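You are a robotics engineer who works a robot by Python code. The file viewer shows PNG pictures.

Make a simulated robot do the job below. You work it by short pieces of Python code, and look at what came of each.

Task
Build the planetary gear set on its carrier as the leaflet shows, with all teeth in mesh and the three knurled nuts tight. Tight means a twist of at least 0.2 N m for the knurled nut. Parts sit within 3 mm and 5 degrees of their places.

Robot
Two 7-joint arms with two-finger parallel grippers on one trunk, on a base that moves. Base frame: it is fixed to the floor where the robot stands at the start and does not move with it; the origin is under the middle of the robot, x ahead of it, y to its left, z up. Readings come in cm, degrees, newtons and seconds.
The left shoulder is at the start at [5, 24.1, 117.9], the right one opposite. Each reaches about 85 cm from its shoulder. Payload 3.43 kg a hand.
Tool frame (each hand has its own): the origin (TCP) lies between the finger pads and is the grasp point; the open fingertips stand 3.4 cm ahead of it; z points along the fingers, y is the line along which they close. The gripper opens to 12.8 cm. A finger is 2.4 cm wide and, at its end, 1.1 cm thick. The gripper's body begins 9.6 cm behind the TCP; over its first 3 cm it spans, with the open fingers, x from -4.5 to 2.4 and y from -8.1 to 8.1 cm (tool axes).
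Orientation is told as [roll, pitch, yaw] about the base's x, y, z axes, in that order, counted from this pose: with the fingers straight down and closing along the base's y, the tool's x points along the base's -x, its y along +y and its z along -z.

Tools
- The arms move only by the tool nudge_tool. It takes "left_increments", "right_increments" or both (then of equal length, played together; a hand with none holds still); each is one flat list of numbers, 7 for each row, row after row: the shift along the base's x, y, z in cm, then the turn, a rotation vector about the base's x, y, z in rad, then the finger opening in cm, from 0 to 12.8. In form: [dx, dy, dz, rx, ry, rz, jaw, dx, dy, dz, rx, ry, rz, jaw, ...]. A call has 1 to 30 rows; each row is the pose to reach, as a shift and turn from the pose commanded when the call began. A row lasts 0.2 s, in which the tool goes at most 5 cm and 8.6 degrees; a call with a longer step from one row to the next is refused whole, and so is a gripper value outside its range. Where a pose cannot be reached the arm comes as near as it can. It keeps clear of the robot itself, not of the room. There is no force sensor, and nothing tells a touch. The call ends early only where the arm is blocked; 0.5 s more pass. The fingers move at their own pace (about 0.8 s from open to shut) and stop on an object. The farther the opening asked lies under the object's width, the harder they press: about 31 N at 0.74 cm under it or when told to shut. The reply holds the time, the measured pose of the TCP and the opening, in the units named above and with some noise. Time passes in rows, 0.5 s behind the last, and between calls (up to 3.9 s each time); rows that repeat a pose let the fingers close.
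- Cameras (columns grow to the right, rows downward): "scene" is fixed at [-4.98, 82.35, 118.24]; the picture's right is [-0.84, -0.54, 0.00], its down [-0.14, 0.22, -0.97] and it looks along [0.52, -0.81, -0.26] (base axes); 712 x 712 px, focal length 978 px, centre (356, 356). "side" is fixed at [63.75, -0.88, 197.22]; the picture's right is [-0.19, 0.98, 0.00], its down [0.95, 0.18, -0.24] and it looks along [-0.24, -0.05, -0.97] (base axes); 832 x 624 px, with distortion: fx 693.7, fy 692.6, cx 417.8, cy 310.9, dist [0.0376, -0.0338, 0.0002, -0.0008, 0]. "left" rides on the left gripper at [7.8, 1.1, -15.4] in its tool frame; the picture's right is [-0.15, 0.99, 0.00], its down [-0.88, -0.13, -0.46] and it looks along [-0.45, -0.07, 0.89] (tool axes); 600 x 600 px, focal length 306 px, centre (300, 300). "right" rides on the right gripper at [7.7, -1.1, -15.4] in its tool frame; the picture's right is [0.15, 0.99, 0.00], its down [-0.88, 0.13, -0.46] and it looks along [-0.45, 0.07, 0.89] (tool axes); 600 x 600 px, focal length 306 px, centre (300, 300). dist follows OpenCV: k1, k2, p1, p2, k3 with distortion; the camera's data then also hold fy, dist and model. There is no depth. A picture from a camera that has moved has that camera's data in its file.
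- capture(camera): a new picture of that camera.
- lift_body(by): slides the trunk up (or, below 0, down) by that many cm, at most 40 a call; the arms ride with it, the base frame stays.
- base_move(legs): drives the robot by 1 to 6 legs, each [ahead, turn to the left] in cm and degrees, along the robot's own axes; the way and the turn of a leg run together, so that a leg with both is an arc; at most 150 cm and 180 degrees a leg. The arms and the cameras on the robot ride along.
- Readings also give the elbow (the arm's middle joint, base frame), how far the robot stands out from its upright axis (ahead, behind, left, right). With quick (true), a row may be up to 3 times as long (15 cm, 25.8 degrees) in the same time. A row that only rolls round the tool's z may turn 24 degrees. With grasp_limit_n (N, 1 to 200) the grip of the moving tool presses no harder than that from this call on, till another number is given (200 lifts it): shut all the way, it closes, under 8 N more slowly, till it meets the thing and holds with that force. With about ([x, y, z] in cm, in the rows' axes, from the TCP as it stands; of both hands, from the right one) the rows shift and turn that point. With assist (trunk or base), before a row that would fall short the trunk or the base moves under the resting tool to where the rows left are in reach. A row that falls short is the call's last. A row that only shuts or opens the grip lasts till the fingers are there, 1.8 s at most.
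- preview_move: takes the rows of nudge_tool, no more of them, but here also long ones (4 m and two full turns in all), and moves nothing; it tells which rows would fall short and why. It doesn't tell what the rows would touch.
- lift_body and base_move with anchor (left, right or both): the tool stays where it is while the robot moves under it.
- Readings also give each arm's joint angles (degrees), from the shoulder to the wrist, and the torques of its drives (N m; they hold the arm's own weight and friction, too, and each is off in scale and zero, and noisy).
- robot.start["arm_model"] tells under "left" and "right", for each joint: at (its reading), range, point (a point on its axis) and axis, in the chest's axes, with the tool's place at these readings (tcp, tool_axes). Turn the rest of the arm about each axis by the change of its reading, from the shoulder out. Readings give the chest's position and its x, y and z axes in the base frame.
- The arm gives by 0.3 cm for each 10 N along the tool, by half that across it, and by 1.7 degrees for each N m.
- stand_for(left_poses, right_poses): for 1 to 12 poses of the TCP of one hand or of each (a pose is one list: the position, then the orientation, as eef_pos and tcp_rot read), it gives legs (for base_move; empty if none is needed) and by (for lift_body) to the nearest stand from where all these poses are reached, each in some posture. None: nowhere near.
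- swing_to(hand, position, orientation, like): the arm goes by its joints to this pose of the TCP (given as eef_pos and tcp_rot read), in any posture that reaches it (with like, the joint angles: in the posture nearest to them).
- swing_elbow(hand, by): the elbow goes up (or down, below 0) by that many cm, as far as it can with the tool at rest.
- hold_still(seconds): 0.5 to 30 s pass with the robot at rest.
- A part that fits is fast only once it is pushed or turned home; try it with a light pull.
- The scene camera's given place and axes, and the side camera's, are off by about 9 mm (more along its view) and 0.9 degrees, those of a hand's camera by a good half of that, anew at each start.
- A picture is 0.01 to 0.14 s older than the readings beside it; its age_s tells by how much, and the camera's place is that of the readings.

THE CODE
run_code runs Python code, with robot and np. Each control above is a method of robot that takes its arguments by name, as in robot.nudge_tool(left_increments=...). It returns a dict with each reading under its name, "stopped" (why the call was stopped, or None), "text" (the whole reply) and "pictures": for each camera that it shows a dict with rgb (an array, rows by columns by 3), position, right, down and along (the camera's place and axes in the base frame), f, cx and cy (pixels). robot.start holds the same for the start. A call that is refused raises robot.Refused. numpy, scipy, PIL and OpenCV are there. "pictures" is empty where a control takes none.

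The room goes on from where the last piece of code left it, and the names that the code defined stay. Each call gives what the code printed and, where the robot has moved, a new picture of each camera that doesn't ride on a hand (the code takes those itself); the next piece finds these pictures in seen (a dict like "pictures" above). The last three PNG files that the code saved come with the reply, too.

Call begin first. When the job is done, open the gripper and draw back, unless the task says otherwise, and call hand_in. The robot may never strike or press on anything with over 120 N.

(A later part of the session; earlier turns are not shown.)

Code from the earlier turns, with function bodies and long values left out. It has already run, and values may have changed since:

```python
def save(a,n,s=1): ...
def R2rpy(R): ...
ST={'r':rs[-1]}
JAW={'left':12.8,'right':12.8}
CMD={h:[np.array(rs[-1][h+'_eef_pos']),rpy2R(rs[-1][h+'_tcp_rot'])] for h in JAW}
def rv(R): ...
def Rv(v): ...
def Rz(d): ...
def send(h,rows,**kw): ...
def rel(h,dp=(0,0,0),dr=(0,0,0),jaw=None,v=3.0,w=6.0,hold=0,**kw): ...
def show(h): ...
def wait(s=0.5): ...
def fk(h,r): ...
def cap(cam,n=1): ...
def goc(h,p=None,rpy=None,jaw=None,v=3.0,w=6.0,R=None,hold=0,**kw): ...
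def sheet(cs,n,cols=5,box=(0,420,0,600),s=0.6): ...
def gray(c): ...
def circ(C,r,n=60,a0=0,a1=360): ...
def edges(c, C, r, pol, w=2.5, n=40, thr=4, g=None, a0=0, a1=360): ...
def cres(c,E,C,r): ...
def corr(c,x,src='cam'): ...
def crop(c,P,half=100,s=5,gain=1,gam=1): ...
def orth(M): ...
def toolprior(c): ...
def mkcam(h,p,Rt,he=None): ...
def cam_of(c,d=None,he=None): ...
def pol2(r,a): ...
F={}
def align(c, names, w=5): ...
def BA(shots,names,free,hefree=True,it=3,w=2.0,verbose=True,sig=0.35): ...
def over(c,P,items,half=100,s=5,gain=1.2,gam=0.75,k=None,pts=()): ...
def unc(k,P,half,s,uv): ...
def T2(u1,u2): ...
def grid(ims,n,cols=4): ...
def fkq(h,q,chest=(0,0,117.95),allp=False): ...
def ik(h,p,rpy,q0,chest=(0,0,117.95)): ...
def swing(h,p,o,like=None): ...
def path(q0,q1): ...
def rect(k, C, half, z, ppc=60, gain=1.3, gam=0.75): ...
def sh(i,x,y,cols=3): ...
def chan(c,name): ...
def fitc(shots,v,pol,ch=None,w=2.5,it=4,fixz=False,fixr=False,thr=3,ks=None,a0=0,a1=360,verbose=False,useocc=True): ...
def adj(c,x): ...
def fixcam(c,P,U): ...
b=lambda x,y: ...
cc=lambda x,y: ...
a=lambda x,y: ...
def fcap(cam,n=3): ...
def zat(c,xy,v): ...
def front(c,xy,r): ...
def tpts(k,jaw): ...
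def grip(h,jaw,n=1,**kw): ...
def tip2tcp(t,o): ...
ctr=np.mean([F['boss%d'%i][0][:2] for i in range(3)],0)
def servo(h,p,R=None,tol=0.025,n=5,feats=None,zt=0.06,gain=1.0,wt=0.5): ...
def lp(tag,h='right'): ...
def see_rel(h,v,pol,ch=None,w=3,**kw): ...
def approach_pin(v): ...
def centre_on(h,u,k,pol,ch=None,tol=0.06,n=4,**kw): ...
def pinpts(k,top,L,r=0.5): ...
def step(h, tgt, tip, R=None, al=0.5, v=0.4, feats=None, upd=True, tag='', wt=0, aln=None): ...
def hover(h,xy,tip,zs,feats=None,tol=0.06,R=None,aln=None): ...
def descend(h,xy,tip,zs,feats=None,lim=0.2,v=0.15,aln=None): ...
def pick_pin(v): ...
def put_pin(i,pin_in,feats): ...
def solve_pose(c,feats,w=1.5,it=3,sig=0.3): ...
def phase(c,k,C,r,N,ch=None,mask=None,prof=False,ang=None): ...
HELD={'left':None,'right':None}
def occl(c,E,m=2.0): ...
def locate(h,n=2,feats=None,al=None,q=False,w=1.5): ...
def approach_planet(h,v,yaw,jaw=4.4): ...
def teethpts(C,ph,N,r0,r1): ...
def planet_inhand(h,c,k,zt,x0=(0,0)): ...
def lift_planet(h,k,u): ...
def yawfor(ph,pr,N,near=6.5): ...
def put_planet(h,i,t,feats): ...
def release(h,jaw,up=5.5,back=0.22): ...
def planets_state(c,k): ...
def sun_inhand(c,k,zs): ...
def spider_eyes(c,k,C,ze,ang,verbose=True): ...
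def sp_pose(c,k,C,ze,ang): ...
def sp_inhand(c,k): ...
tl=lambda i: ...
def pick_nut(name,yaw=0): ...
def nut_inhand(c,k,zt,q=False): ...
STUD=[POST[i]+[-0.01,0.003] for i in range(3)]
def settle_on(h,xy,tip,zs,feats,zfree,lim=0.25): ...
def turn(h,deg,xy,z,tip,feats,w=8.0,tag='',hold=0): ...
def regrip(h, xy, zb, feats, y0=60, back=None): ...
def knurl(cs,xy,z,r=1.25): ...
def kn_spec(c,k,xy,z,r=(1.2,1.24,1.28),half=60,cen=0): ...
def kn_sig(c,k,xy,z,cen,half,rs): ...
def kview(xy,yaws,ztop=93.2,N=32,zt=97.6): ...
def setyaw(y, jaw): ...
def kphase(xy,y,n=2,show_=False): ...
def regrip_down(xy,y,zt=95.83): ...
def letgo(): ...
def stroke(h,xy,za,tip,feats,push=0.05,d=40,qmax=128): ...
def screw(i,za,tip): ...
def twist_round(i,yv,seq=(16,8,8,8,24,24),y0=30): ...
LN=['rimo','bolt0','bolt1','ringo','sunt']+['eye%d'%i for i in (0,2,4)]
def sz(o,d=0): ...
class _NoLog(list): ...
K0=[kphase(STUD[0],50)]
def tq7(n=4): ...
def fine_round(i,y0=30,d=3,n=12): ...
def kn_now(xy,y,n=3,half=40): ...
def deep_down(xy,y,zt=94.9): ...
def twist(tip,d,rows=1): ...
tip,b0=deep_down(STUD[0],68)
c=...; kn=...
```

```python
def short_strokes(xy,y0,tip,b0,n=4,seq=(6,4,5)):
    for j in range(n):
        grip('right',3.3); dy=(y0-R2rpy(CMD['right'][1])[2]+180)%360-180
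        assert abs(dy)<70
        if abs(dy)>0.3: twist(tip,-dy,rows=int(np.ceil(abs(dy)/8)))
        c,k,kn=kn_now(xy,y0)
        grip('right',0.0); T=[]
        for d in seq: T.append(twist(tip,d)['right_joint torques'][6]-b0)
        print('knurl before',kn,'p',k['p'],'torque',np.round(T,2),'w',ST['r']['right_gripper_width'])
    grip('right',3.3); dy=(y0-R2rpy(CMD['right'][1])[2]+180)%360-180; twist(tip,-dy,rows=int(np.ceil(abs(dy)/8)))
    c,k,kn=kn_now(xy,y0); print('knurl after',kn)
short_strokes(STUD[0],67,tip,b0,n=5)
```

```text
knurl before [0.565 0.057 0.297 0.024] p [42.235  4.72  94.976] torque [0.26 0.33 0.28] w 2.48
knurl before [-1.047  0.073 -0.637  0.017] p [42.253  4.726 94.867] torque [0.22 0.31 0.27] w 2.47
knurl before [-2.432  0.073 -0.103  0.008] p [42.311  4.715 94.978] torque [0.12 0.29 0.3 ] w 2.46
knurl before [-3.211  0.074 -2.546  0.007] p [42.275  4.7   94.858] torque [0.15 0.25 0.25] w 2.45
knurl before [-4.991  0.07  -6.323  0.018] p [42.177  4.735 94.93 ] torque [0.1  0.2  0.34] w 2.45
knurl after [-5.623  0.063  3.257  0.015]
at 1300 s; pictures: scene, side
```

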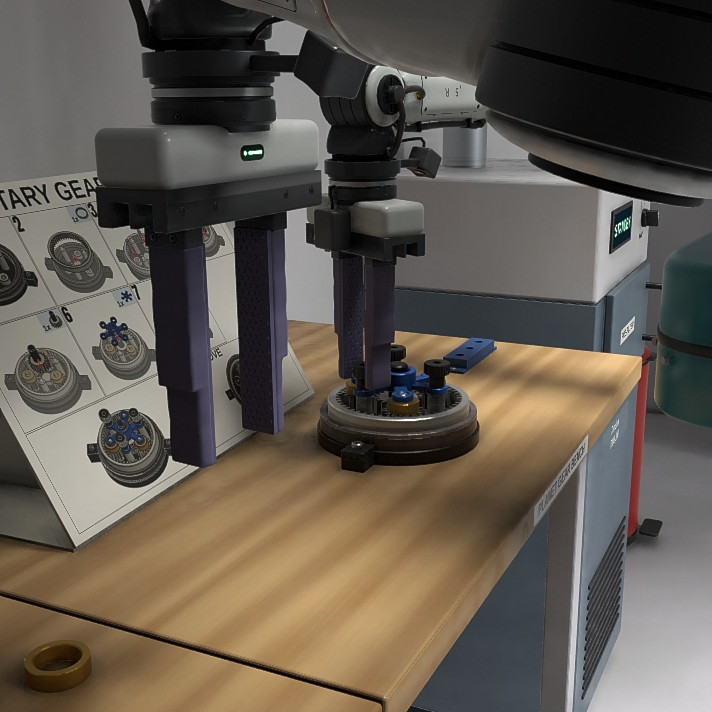

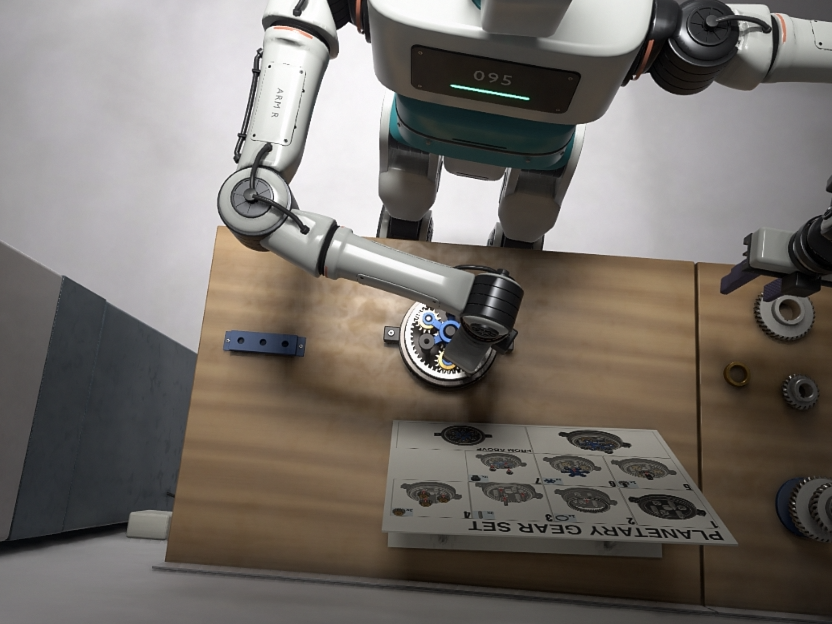

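```python
def sweep(xy,tip,b0,n=14,d=3):
    out=[]
    for j in range(n):
        r=twist(tip,d); y=R2rpy(CMD['right'][1])[2]; c,k,kn=kn_now(xy,y); t=r['right_joint torques'][6]-b0
        print('yaw %.0f'%y,'tq %.2f'%t,'rot %.2f'%np.degrees(rv(k['R']@CMD['right'][1].T))[2],'p',k['p'],'kn',kn,'w',r['right_gripper_width']); out.append((y,t))
    return np.array(out)
rel('right',[0,0,4.6],v=0.8); show('right')
setyaw(-33,3.4); goc('right',np.r_[STUD[2],99.5],v=1.5); show('right')
tip,b0=deep_down(STUD[2],-33)
c,k,kn=kn_now(STUD[2],-33); print(kn)
save(crop(cam_of(c),np.r_[STUD[2],92.5],60,7,1.3,0.7)[0],'a.png')
S2=sweep(STUD[2],tip,b0)
```

```text
right [42.29, 4.58, 99.58] [0.0, 0.1, 67.0] w 3.35 q [92.0, 4.7, -86.8, 86.4, -88.3, 93.6, -165.2] elb [35.87, -24.69, 121.43] chest [0.08, 0.01, 120.04]
right [43.03, -2.25, 99.42] [-0.1, 0.0, -33.1] w 3.35 q [92.4, 17.0, -87.4, 95.8, -87.5, 93.1, -68.1] elb [35.23, -31.59, 121.28] chest [0.08, 0.0, 120.04]
  z 97.00 act [43.136 -2.363 97.034] err [0.035 0.01  0.034] rot [-0.186 -0.031  0.1  ] n 197 tq [13.69, -0.14, 5.03, 0.24] w 3.35
  z 95.00 act [43.039 -2.383 95.043] err [-0.061 -0.011  0.043] rot [-0.214 -0.023  0.063] n 189 tq [13.21, 0.37, 5.22, 0.81] w 3.35
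  z 94.90 act [43.08  -2.46  94.908] err [-0.021 -0.087  0.008] rot [-0.178 -0.059  0.074] n 190 tq [13.17, -0.57, 4.93, 0.1] w 3.35
  z 95.00 act [43.076 -2.434 94.988] err [-0.025 -0.062 -0.012] rot [-0.176 -0.055  0.068] n 190 tq [13.59, 0.1, 5.31, 0.32] w 3.35
gripped [0.026 0.01  3.   ] [43.11  -2.39  94.998] 2.47 base -0.05500000000000001
[ 3.183  0.035 -6.174  0.007]
yaw -36 tq 0.24 rot 0.85 p [43.096 -2.385 94.995] kn [2.441 0.034 5.158 0.035] w 2.46
yaw -39 tq 0.21 rot 0.84 p [43.082 -2.383 94.999] kn [2.164 0.039 4.534 0.017] w 2.48
yaw -42 tq 0.17 rot 0.72 p [43.133 -2.412 94.996] kn [1.989 0.047 4.781 0.041] w 2.52
yaw -45 tq 0.20 rot 0.64 p [43.157 -2.449 94.989] kn [1.897 0.027 3.804 0.03 ] w 2.52
yaw -48 tq 0.15 rot 0.48 p [43.121 -2.416 94.984] kn [1.317 0.02  3.641 0.025] w 2.52
yaw -51 tq 0.12 rot 0.64 p [43.096 -2.385 94.985] kn [0.591 0.029 4.066 0.038] w 2.49
yaw -54 tq 0.08 rot 0.51 p [43.114 -2.405 94.984] kn [1.424 0.019 3.482 0.028] w 2.48
yaw -57 tq 0.09 rot 0.51 p [43.057 -2.364 94.981] kn [0.473 0.029 2.68  0.025] w 2.45
yaw -60 tq 0.16 rot 0.58 p [43.061 -2.357 94.982] kn [-0.656  0.031  3.591  0.034] w 2.43
yaw -63 tq 0.22 rot 1.02 p [43.047 -2.353 94.971] kn [0.104 0.033 2.393 0.034] w 2.43
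yaw -66 tq 0.29 rot 1.02 p [43.062 -2.346 94.978] kn [-0.366  0.027  2.199  0.043] w 2.43
yaw -69 tq 0.23 rot 1.07 p [43.057 -2.357 94.966] kn [1.761 0.014 0.83  0.037] w 2.46
yaw -72 tq 0.21 rot 1.09 p [43.089 -2.389 94.97 ] kn [2.554 0.011 1.261 0.042] w 2.49
yaw -75 tq 0.22 rot 0.62 p [43.071 -2.385 94.968] kn [2.088 0.019 0.471 0.037] w 2.5
at 1319 s; pictures: scene, side, a.png
```

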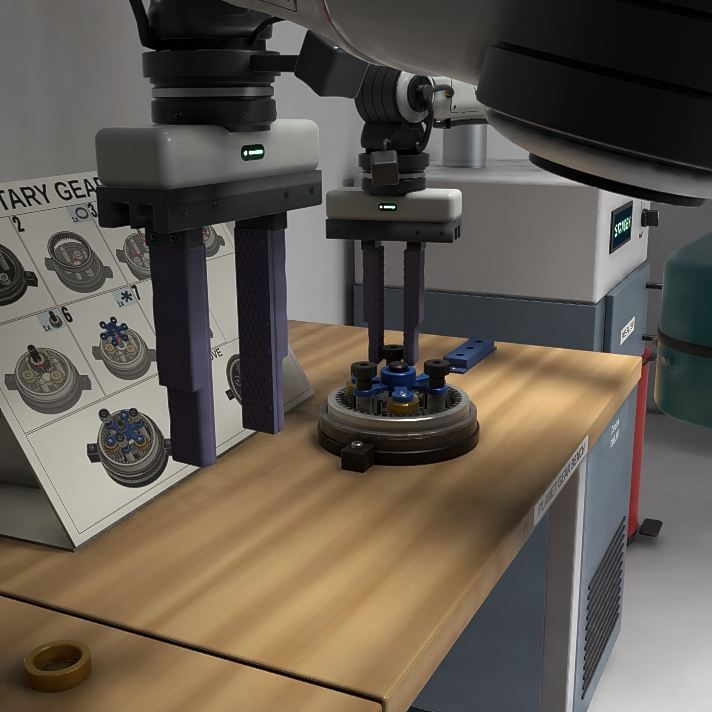

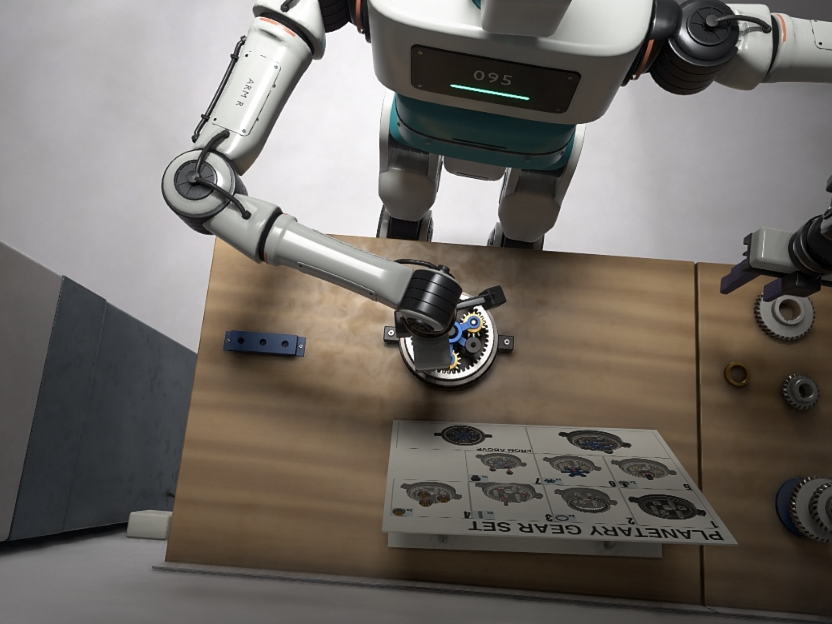

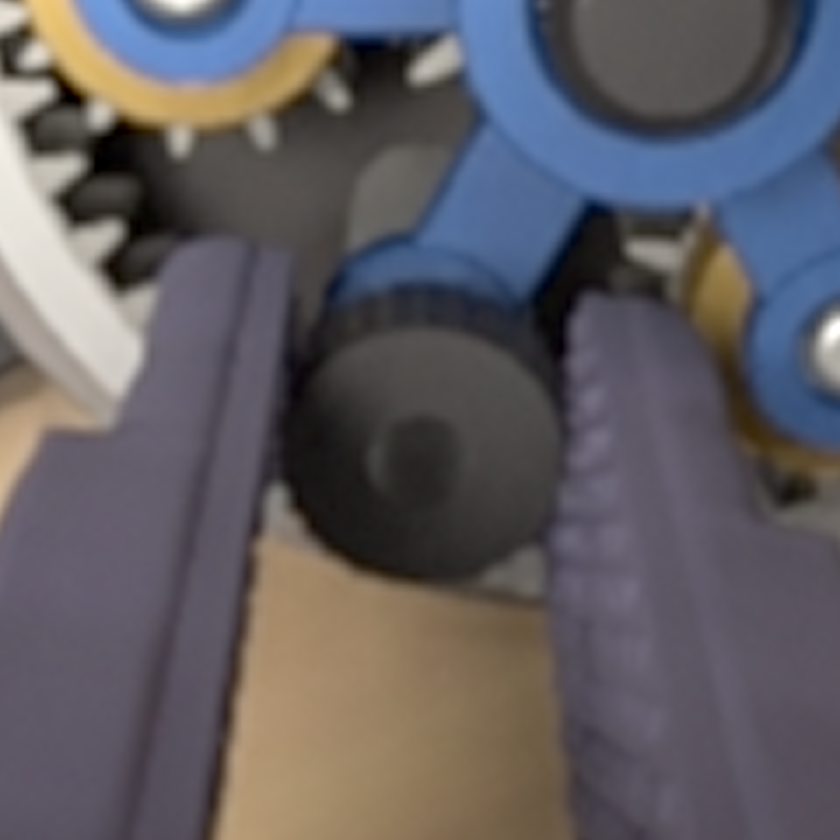

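```python
short_strokes(STUD[2],-61,tip,b0,n=6)
rel('right',[0,0,4.6],v=0.8); show('right')
setyaw(-153,3.4); goc('right',np.r_[STUD[1],99.5],v=1.5); show('right')
tip,b0=deep_down(STUD[1],-153)
c,k,kn=kn_now(STUD[1],-153); print(kn)
save(crop(cam_of(c),np.r_[STUD[1],92.5],60,7,1.3,0.7)[0],'a.png')
S1=sweep(STUD[1],tip,b0)
```

```text
knurl before [-2.368  0.029  1.313  0.028] p [43.192 -2.309 94.908] torque [0.24 0.26 0.18] w 2.48
knurl before [-2.021  0.029 -0.78   0.039] p [43.101 -2.366 95.053] torque [0.18 0.24 0.24] w 2.48
knurl before [-4.641  0.02  -1.628  0.033] p [43.081 -2.379 95.021] torque [0.18 0.28 0.2 ] w 2.5
knurl before [-5.077  0.03  -2.877  0.036] p [43.144 -2.345 94.992] torque [0.18 0.29 0.23] w 2.5
knurl before [-6.305  0.024 -4.757  0.031] p [43.07  -2.324 94.991] torque [0.18 0.24 0.26] w 2.47
knurl before [ 4.885  0.041 -5.736  0.032] p [43.203 -2.335 94.995] torque [0.12 0.16 0.29] w 2.49
knurl after [ 3.877  0.013 -6.023  0.029]
right [43.14, -2.32, 99.51] [0.0, -0.2, -60.9] w 3.23 q [91.3, 16.8, -86.0, 95.3, -88.4, 94.4, -40.5] elb [35.41, -31.27, 120.94] chest [0.07, 0.01, 120.04]
right [36.44, 0.45, 99.49] [-0.1, 0.0, -153.1] w 3.39 q [91.8, 13.6, -86.0, 105.6, -87.1, 93.8, 65.1] elb [35.42, -29.39, 121.23] chest [0.08, 0.01, 120.04]
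  z 97.00 act [36.819  0.491 97.041] err [0.284 0.003 0.041] rot [0.041 0.154 0.071] n 139 tq [12.68, -0.38, 5.13, 0.24] w 3.39
  z 95.00 act [36.397  0.57  94.929] err [-0.138  0.082 -0.071] rot [0.027 0.129 0.085] n 140 tq [12.21, 0.11, 4.93, 0.55] w 3.39
  z 94.90 act [36.439  0.479 94.919] err [-0.095 -0.009  0.019] rot [0.017 0.114 0.077] n 137 tq [12.47, 0.23, 5.45, 0.44] w 3.39
  z 95.00 act [36.572  0.549 95.023] err [0.037 0.061 0.023] rot [0.011 0.175 0.109] n 137 tq [12.64, -0.68, 4.99, -0.01] w 3.39
  z 94.90 act [36.584  0.559 94.929] err [0.05  0.071 0.029] rot [0.03  0.164 0.076] n 139 tq [12.17, -0.59, 5.14, 0.44] w 3.39
  z 95.00 act [36.54   0.406 95.019] err [ 0.005 -0.082  0.019] rot [0.084 0.129 0.065] n 135 tq [12.87, 0.25, 5.1, 0.25] w 3.39
gripped [0.03 0.01 3.  ] [36.505  0.496 95.013] 2.44 base -0.065
[ 1.787  0.016 -5.     0.053]
yaw -156 tq 0.24 rot 0.63 p [36.457  0.479 95.016] kn [ 0.001  0.013 -5.03   0.05 ] w 2.45
yaw -159 tq 0.28 rot 0.84 p [36.499  0.508 95.02 ] kn [ 4.531  0.044 -4.649  0.037] w 2.45
yaw -162 tq 0.28 rot 1.04 p [36.511  0.508 95.024] kn [ 1.727  0.035 -5.995  0.062] w 2.46
yaw -165 tq 0.28 rot 1.01 p [36.5    0.495 95.03 ] kn [ 1.066  0.03  -5.877  0.048] w 2.48
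yaw -168 tq 0.23 rot 1.00 p [36.503  0.501 95.038] kn [-4.594  0.006  6.026  0.044] w 2.49
yaw -171 tq 0.18 rot 0.86 p [36.508  0.527 95.027] kn [-1.591  0.027  5.838  0.061] w 2.49
yaw -174 tq 0.15 rot 0.69 p [36.532  0.512 95.028] kn [-1.234  0.011  5.719  0.053] w 2.49
yaw -177 tq 0.14 rot 0.50 p [36.557  0.507 95.024] kn [-2.611  0.021  6.094  0.056] w 2.51
yaw -180 tq 0.04 rot 0.65 p [36.556  0.513 95.01 ] kn [-2.35   0.034  5.399  0.046] w 2.5
yaw 177 tq 0.09 rot 0.40 p [36.583  0.5   95.012] kn [-3.034  0.018  5.712  0.051] w 2.45
yaw 174 tq 0.15 rot 0.74 p [36.601  0.499 95.013] kn [-1.825  0.011  5.345  0.044] w 2.45
yaw 171 tq 0.23 rot 0.80 p [36.614  0.485 95.001] kn [1.915 0.007 6.153 0.037] w 2.44
yaw 168 tq 0.27 rot 0.89 p [36.623  0.48  95.006] kn [-3.756  0.017  4.869  0.047] w 2.44
yaw 165 tq 0.30 rot 0.93 p [36.623  0.476 94.997] kn [-4.94   0.039  4.305  0.046] w 2.46
at 1365 s; pictures: scene, side, a.png
```

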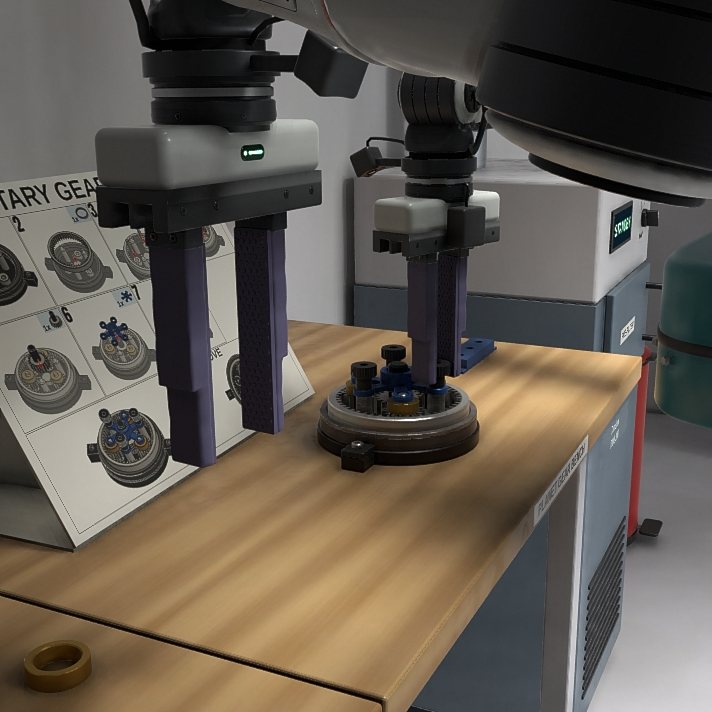

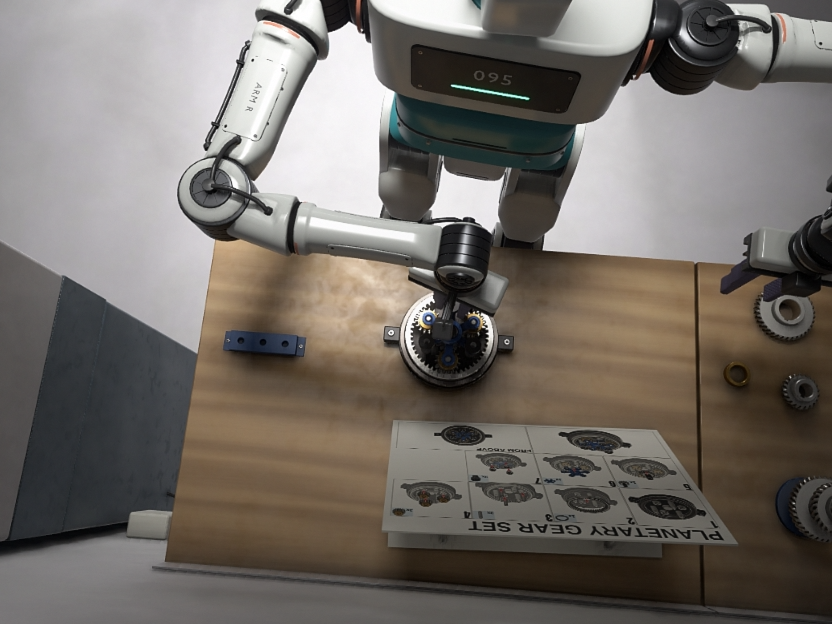

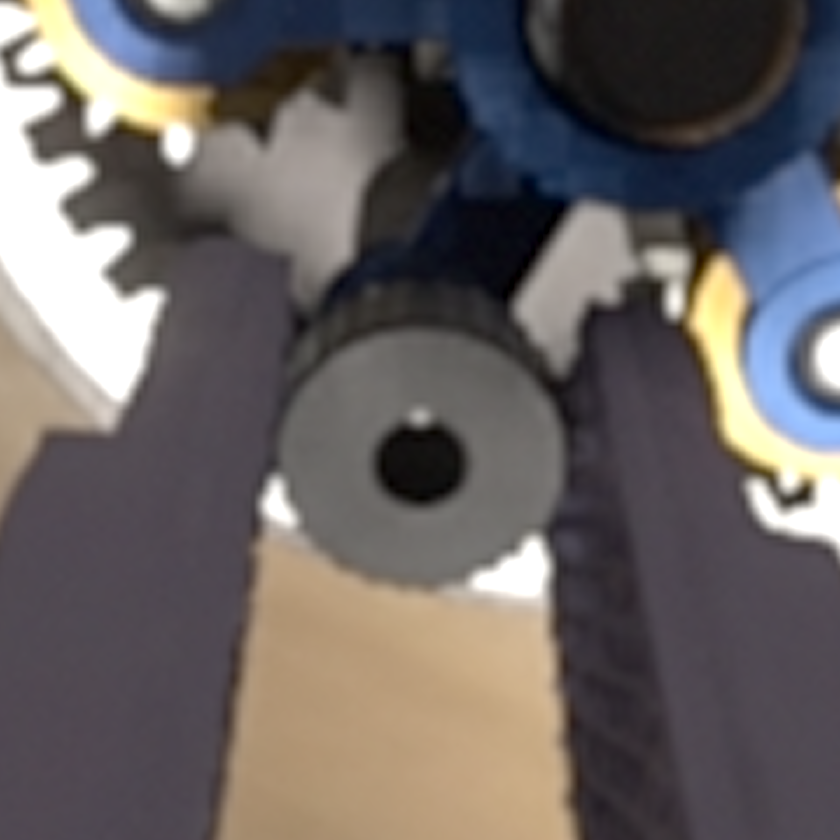

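```python
short_strokes(STUD[1],-157,tip,b0,n=6)
rel('right',[0,0,5.0],v=0.8); show('right'); HELD['right']=None
setyaw(6,3.4); goc('right',[47,1,100],v=1.5); grip('right',12); goc('right',[47,1,99.3],v=0.8); wait(0.5)
c,k=locate('right',n=6,feats=LN)
im=rect(k,ctr,8.2,89.22,55); save(im if not isinstance(im,tuple) else im[0],'a.png')
s=fcap('scene',8); save(crop(s,np.r_[ctr,89.5],95,6,1.15,0.8)[0],'b.png')
```

```text
knurl before [-5.322  0.018  3.382  0.043] p [36.496  0.493 94.905] torque [0.29 0.24 0.24] w 2.49
knurl before [-3.342  0.018  2.041  0.05 ] p [36.483  0.468 94.893] torque [0.22 0.34 0.24] w 2.47
knurl before [-4.324  0.031  0.183  0.053] p [36.51   0.501 94.899] torque [0.22 0.3  0.28] w 2.49
knurl before [ 6.293  0.021 -1.087  0.058] p [36.478  0.382 94.892] torque [0.16 0.28 0.22] w 2.48
knurl before [-5.615  0.034 -1.979  0.06 ] p [36.499  0.372 94.904] torque [0.12 0.22 0.3 ] w 2.46
knurl before [ 4.772  0.02  -3.536  0.061] p [36.442  0.369 94.878] torque [0.14 0.24 0.29] w 2.47
knurl after [ 4.363  0.037 -3.683  0.053]
right [36.63, 0.37, 99.92] [0.0, -0.1, -157.2] w 3.35 q [93.9, 13.9, -87.4, 105.3, -85.3, 92.5, 68.7] elb [35.53, -29.73, 122.35] chest [0.05, 0.03, 120.05]
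loc [47.031  0.94  99.291] [-0.066  0.091  6.269] cmd [47.   1.  99.3] n 245 med 0.10 d [-0.038  0.03   0.052]
at 1399 s; pictures: scene, side, a.png, b.png
```

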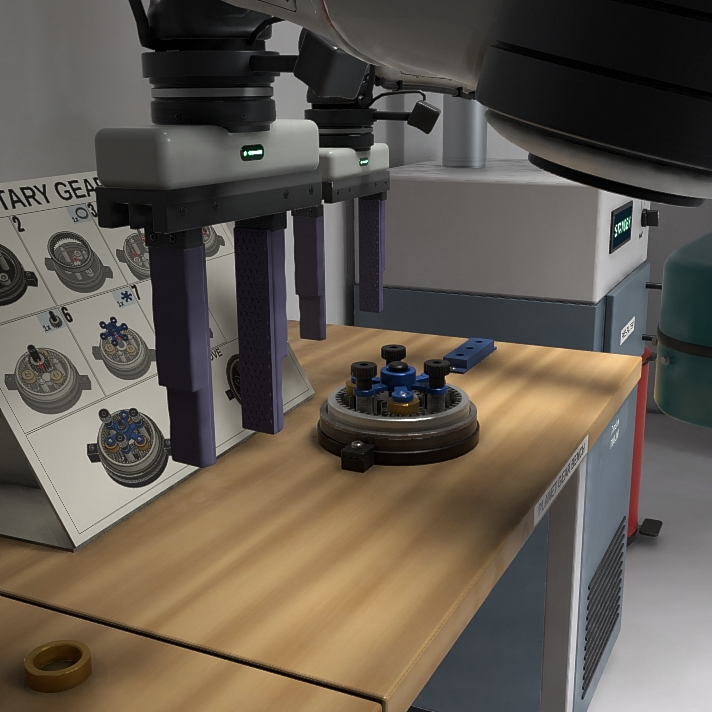

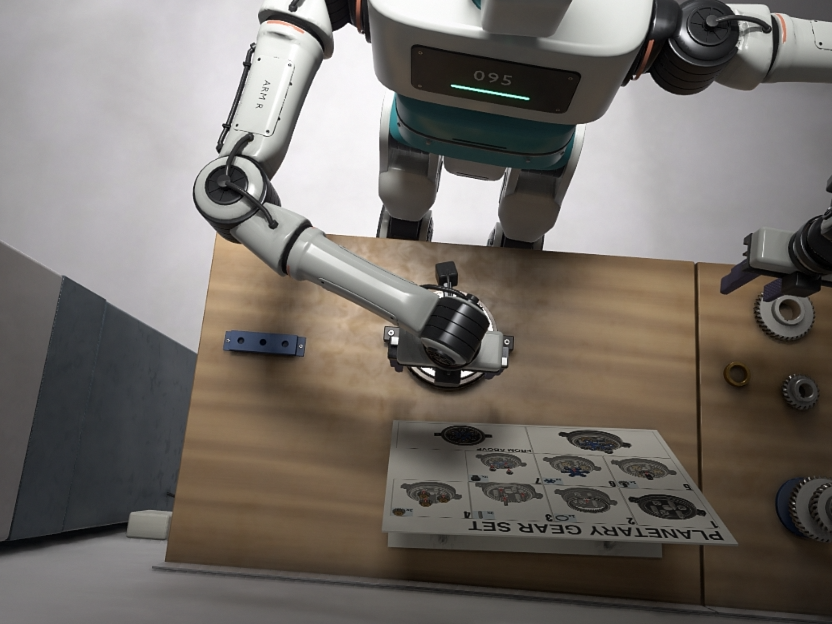

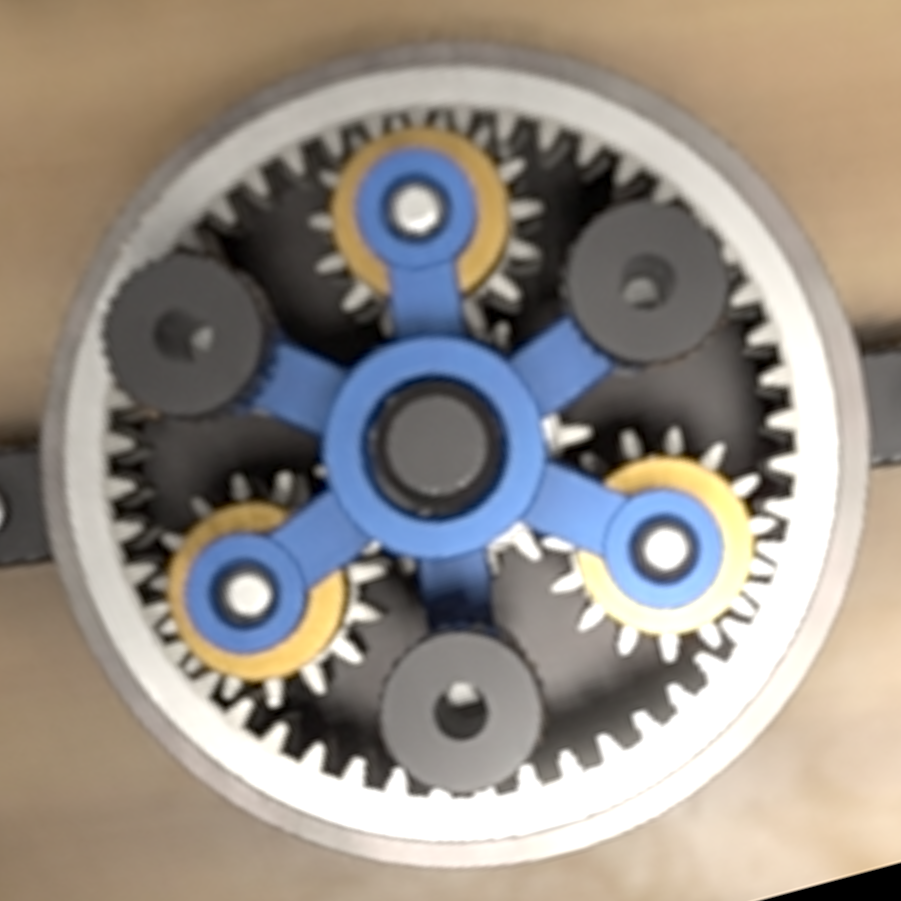

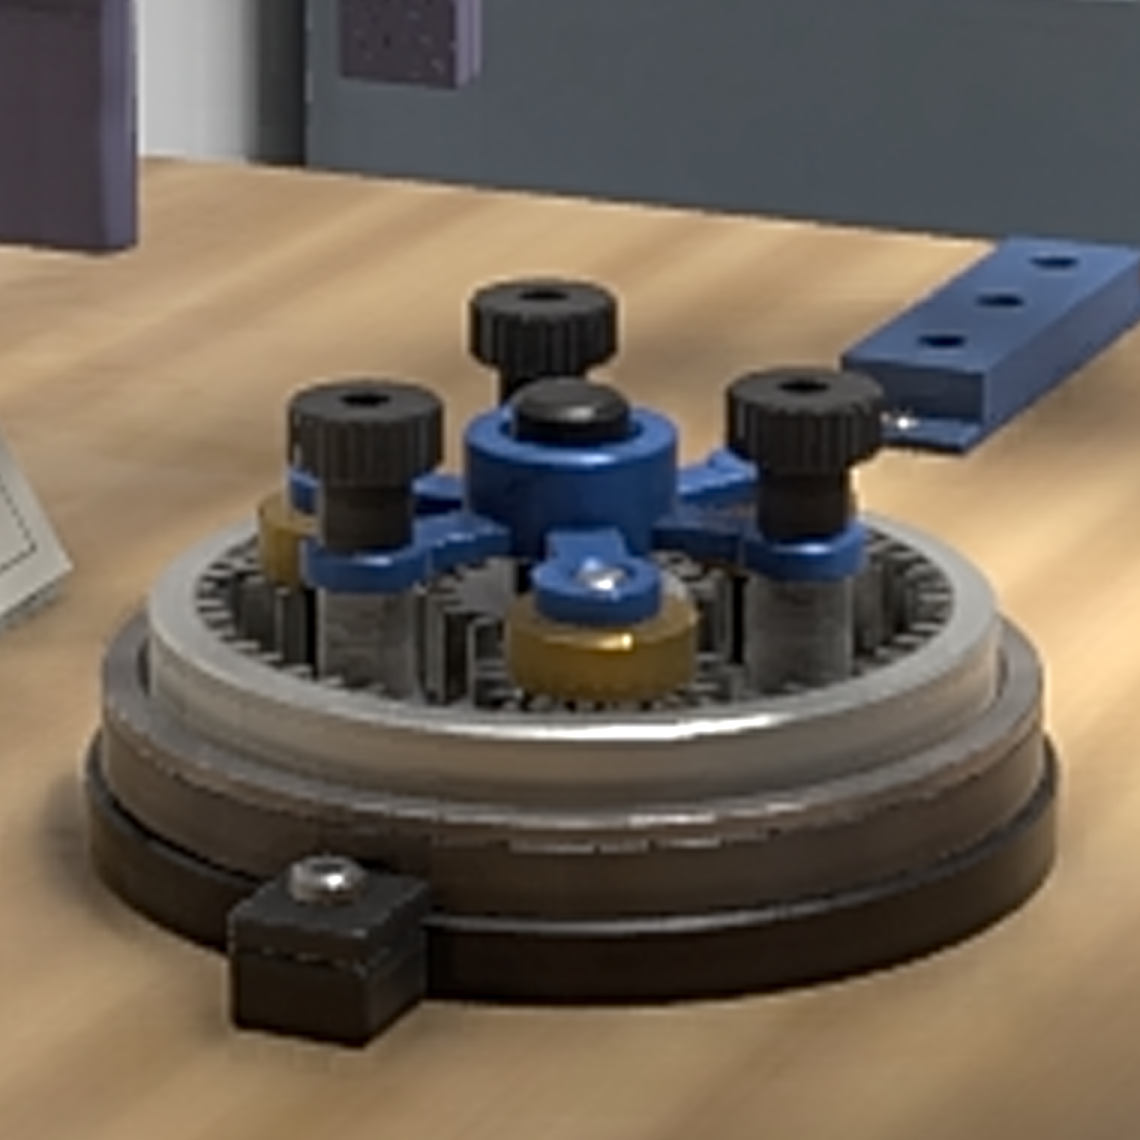

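```python
goc('right',[42,0,103],v=1.5); goc('right',[38,-26,104],v=2.5); grip('left',10); wait(1.0); show('right'); show('left')
s=fcap('side',8); save(np.ascontiguousarray(crop(s,np.array([520,430.]),190,5,1.15,0.85)[0][::-1,::-1]),'a.png')
s=fcap('scene',8); save(crop(s,np.array([250,360.]),250,3,1.15,0.85)[0],'b.png')
```

```text
right [38.1, -26.01, 103.91] [0.0, 0.1, 6.3] w 12.05 q [90.6, 61.1, -76.3, 120.1, -82.4, 102.2, -126.3] elb [21.62, -50.42, 120.6] chest [0.0, -0.03, 120.39]
left [28.26, 42.12, 103.16] [0.0, 0.1, 0.0] w 10.01 q [86.0, 99.8, -72.6, 128.8, 99.1, -100.1, 29.9] elb [1.64, 54.88, 121.32] chest [0.0, -0.03, 120.39]
at 1405 s; pictures: scene, side, a.png, b.png
```

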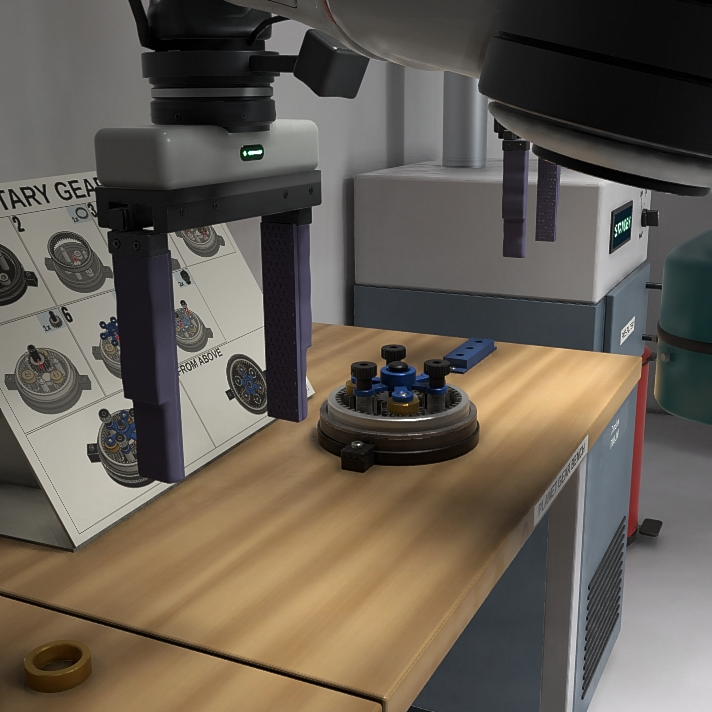

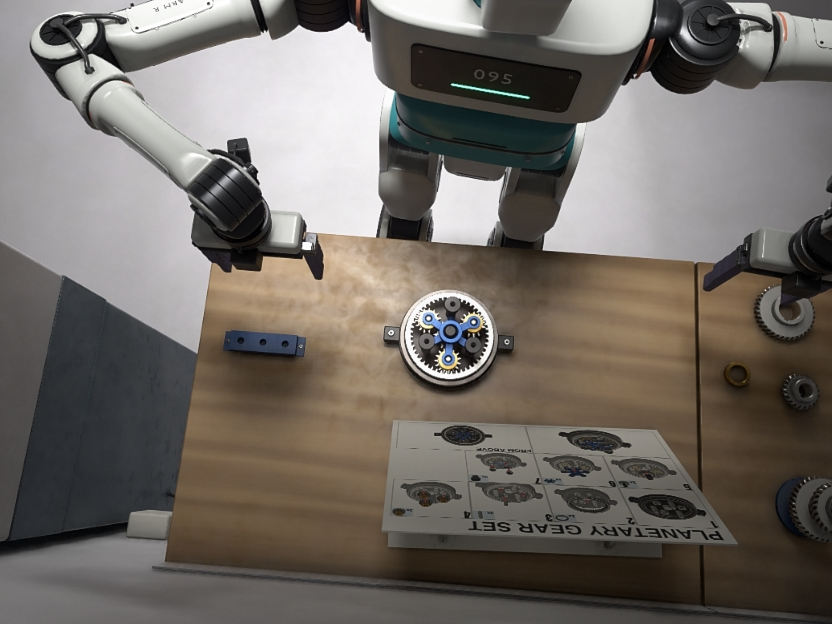

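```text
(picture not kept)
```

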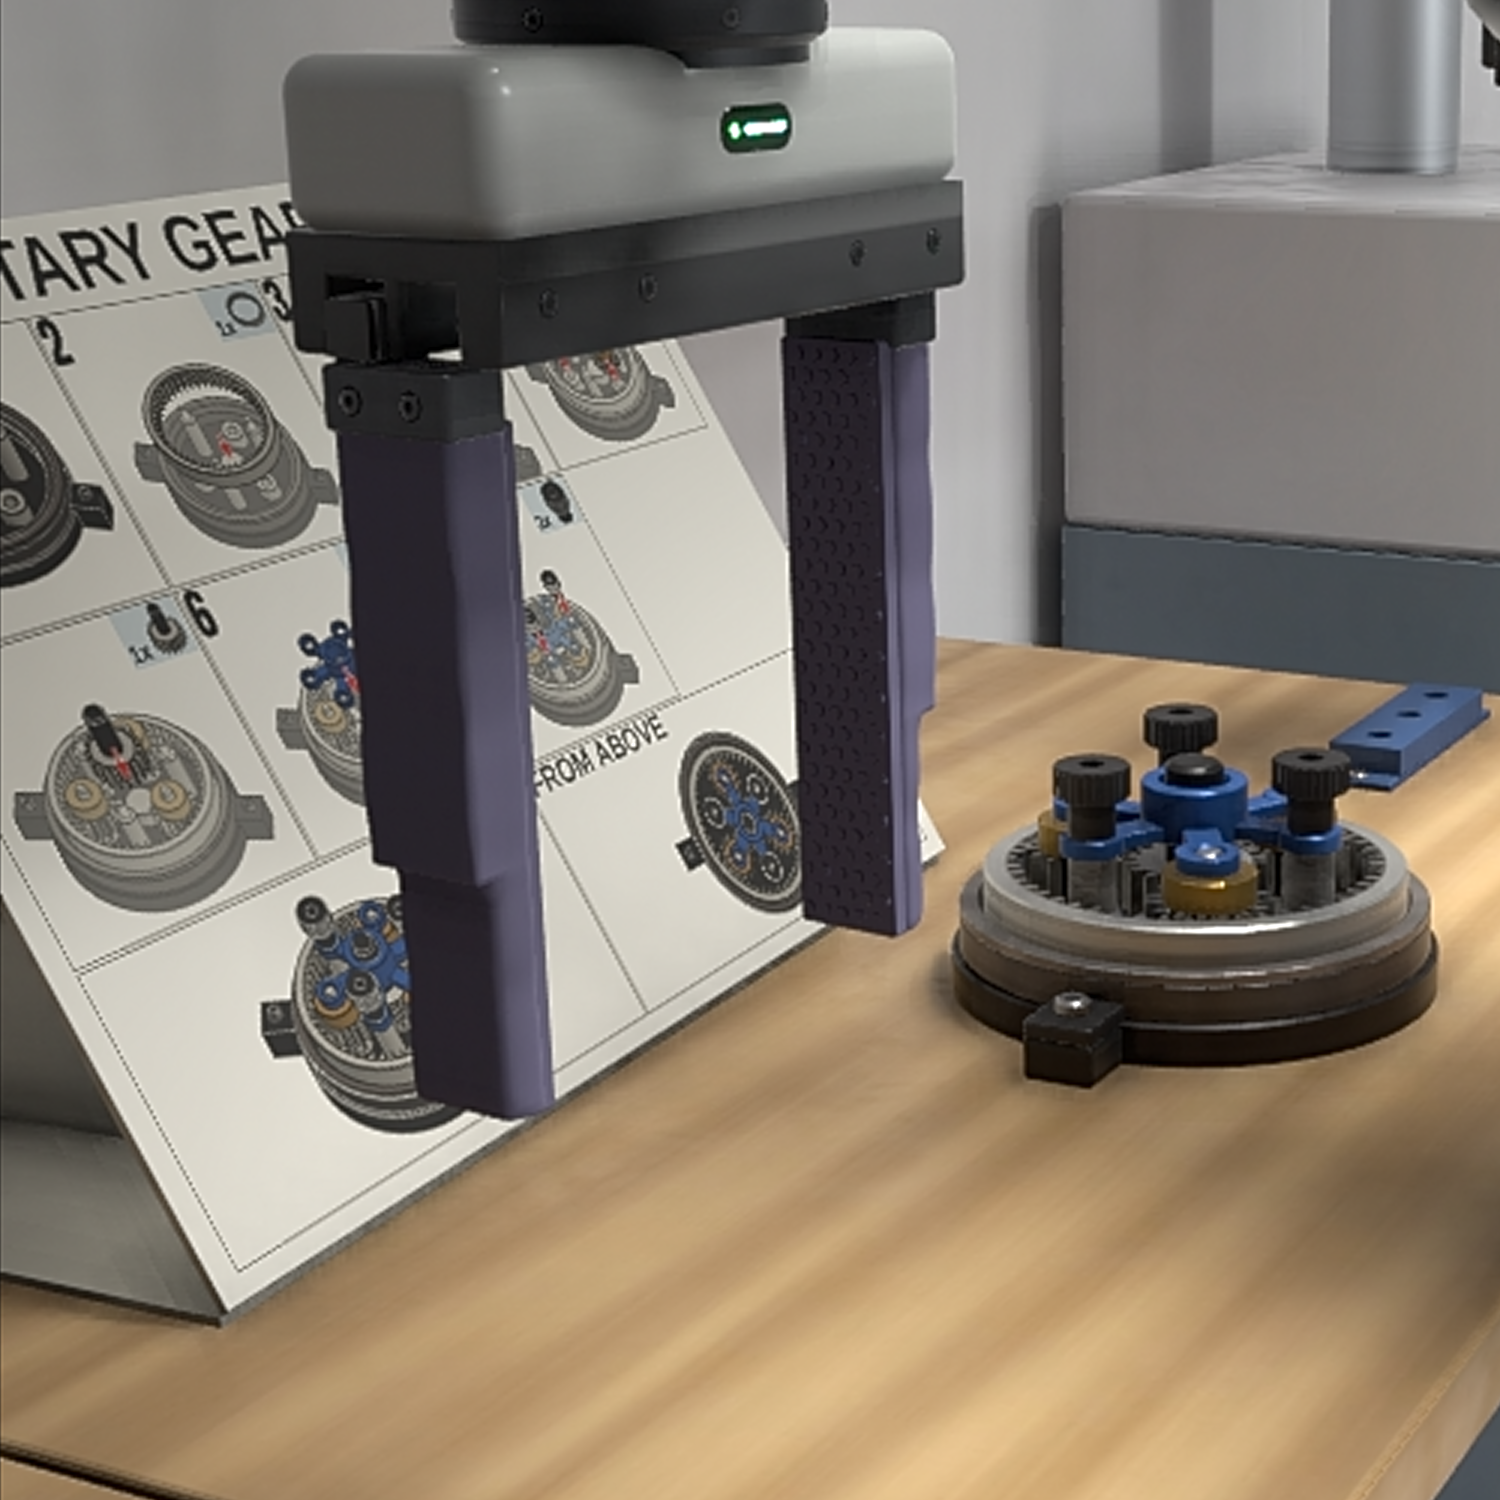

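Request:
hand_in()

```text
Handed in.
```

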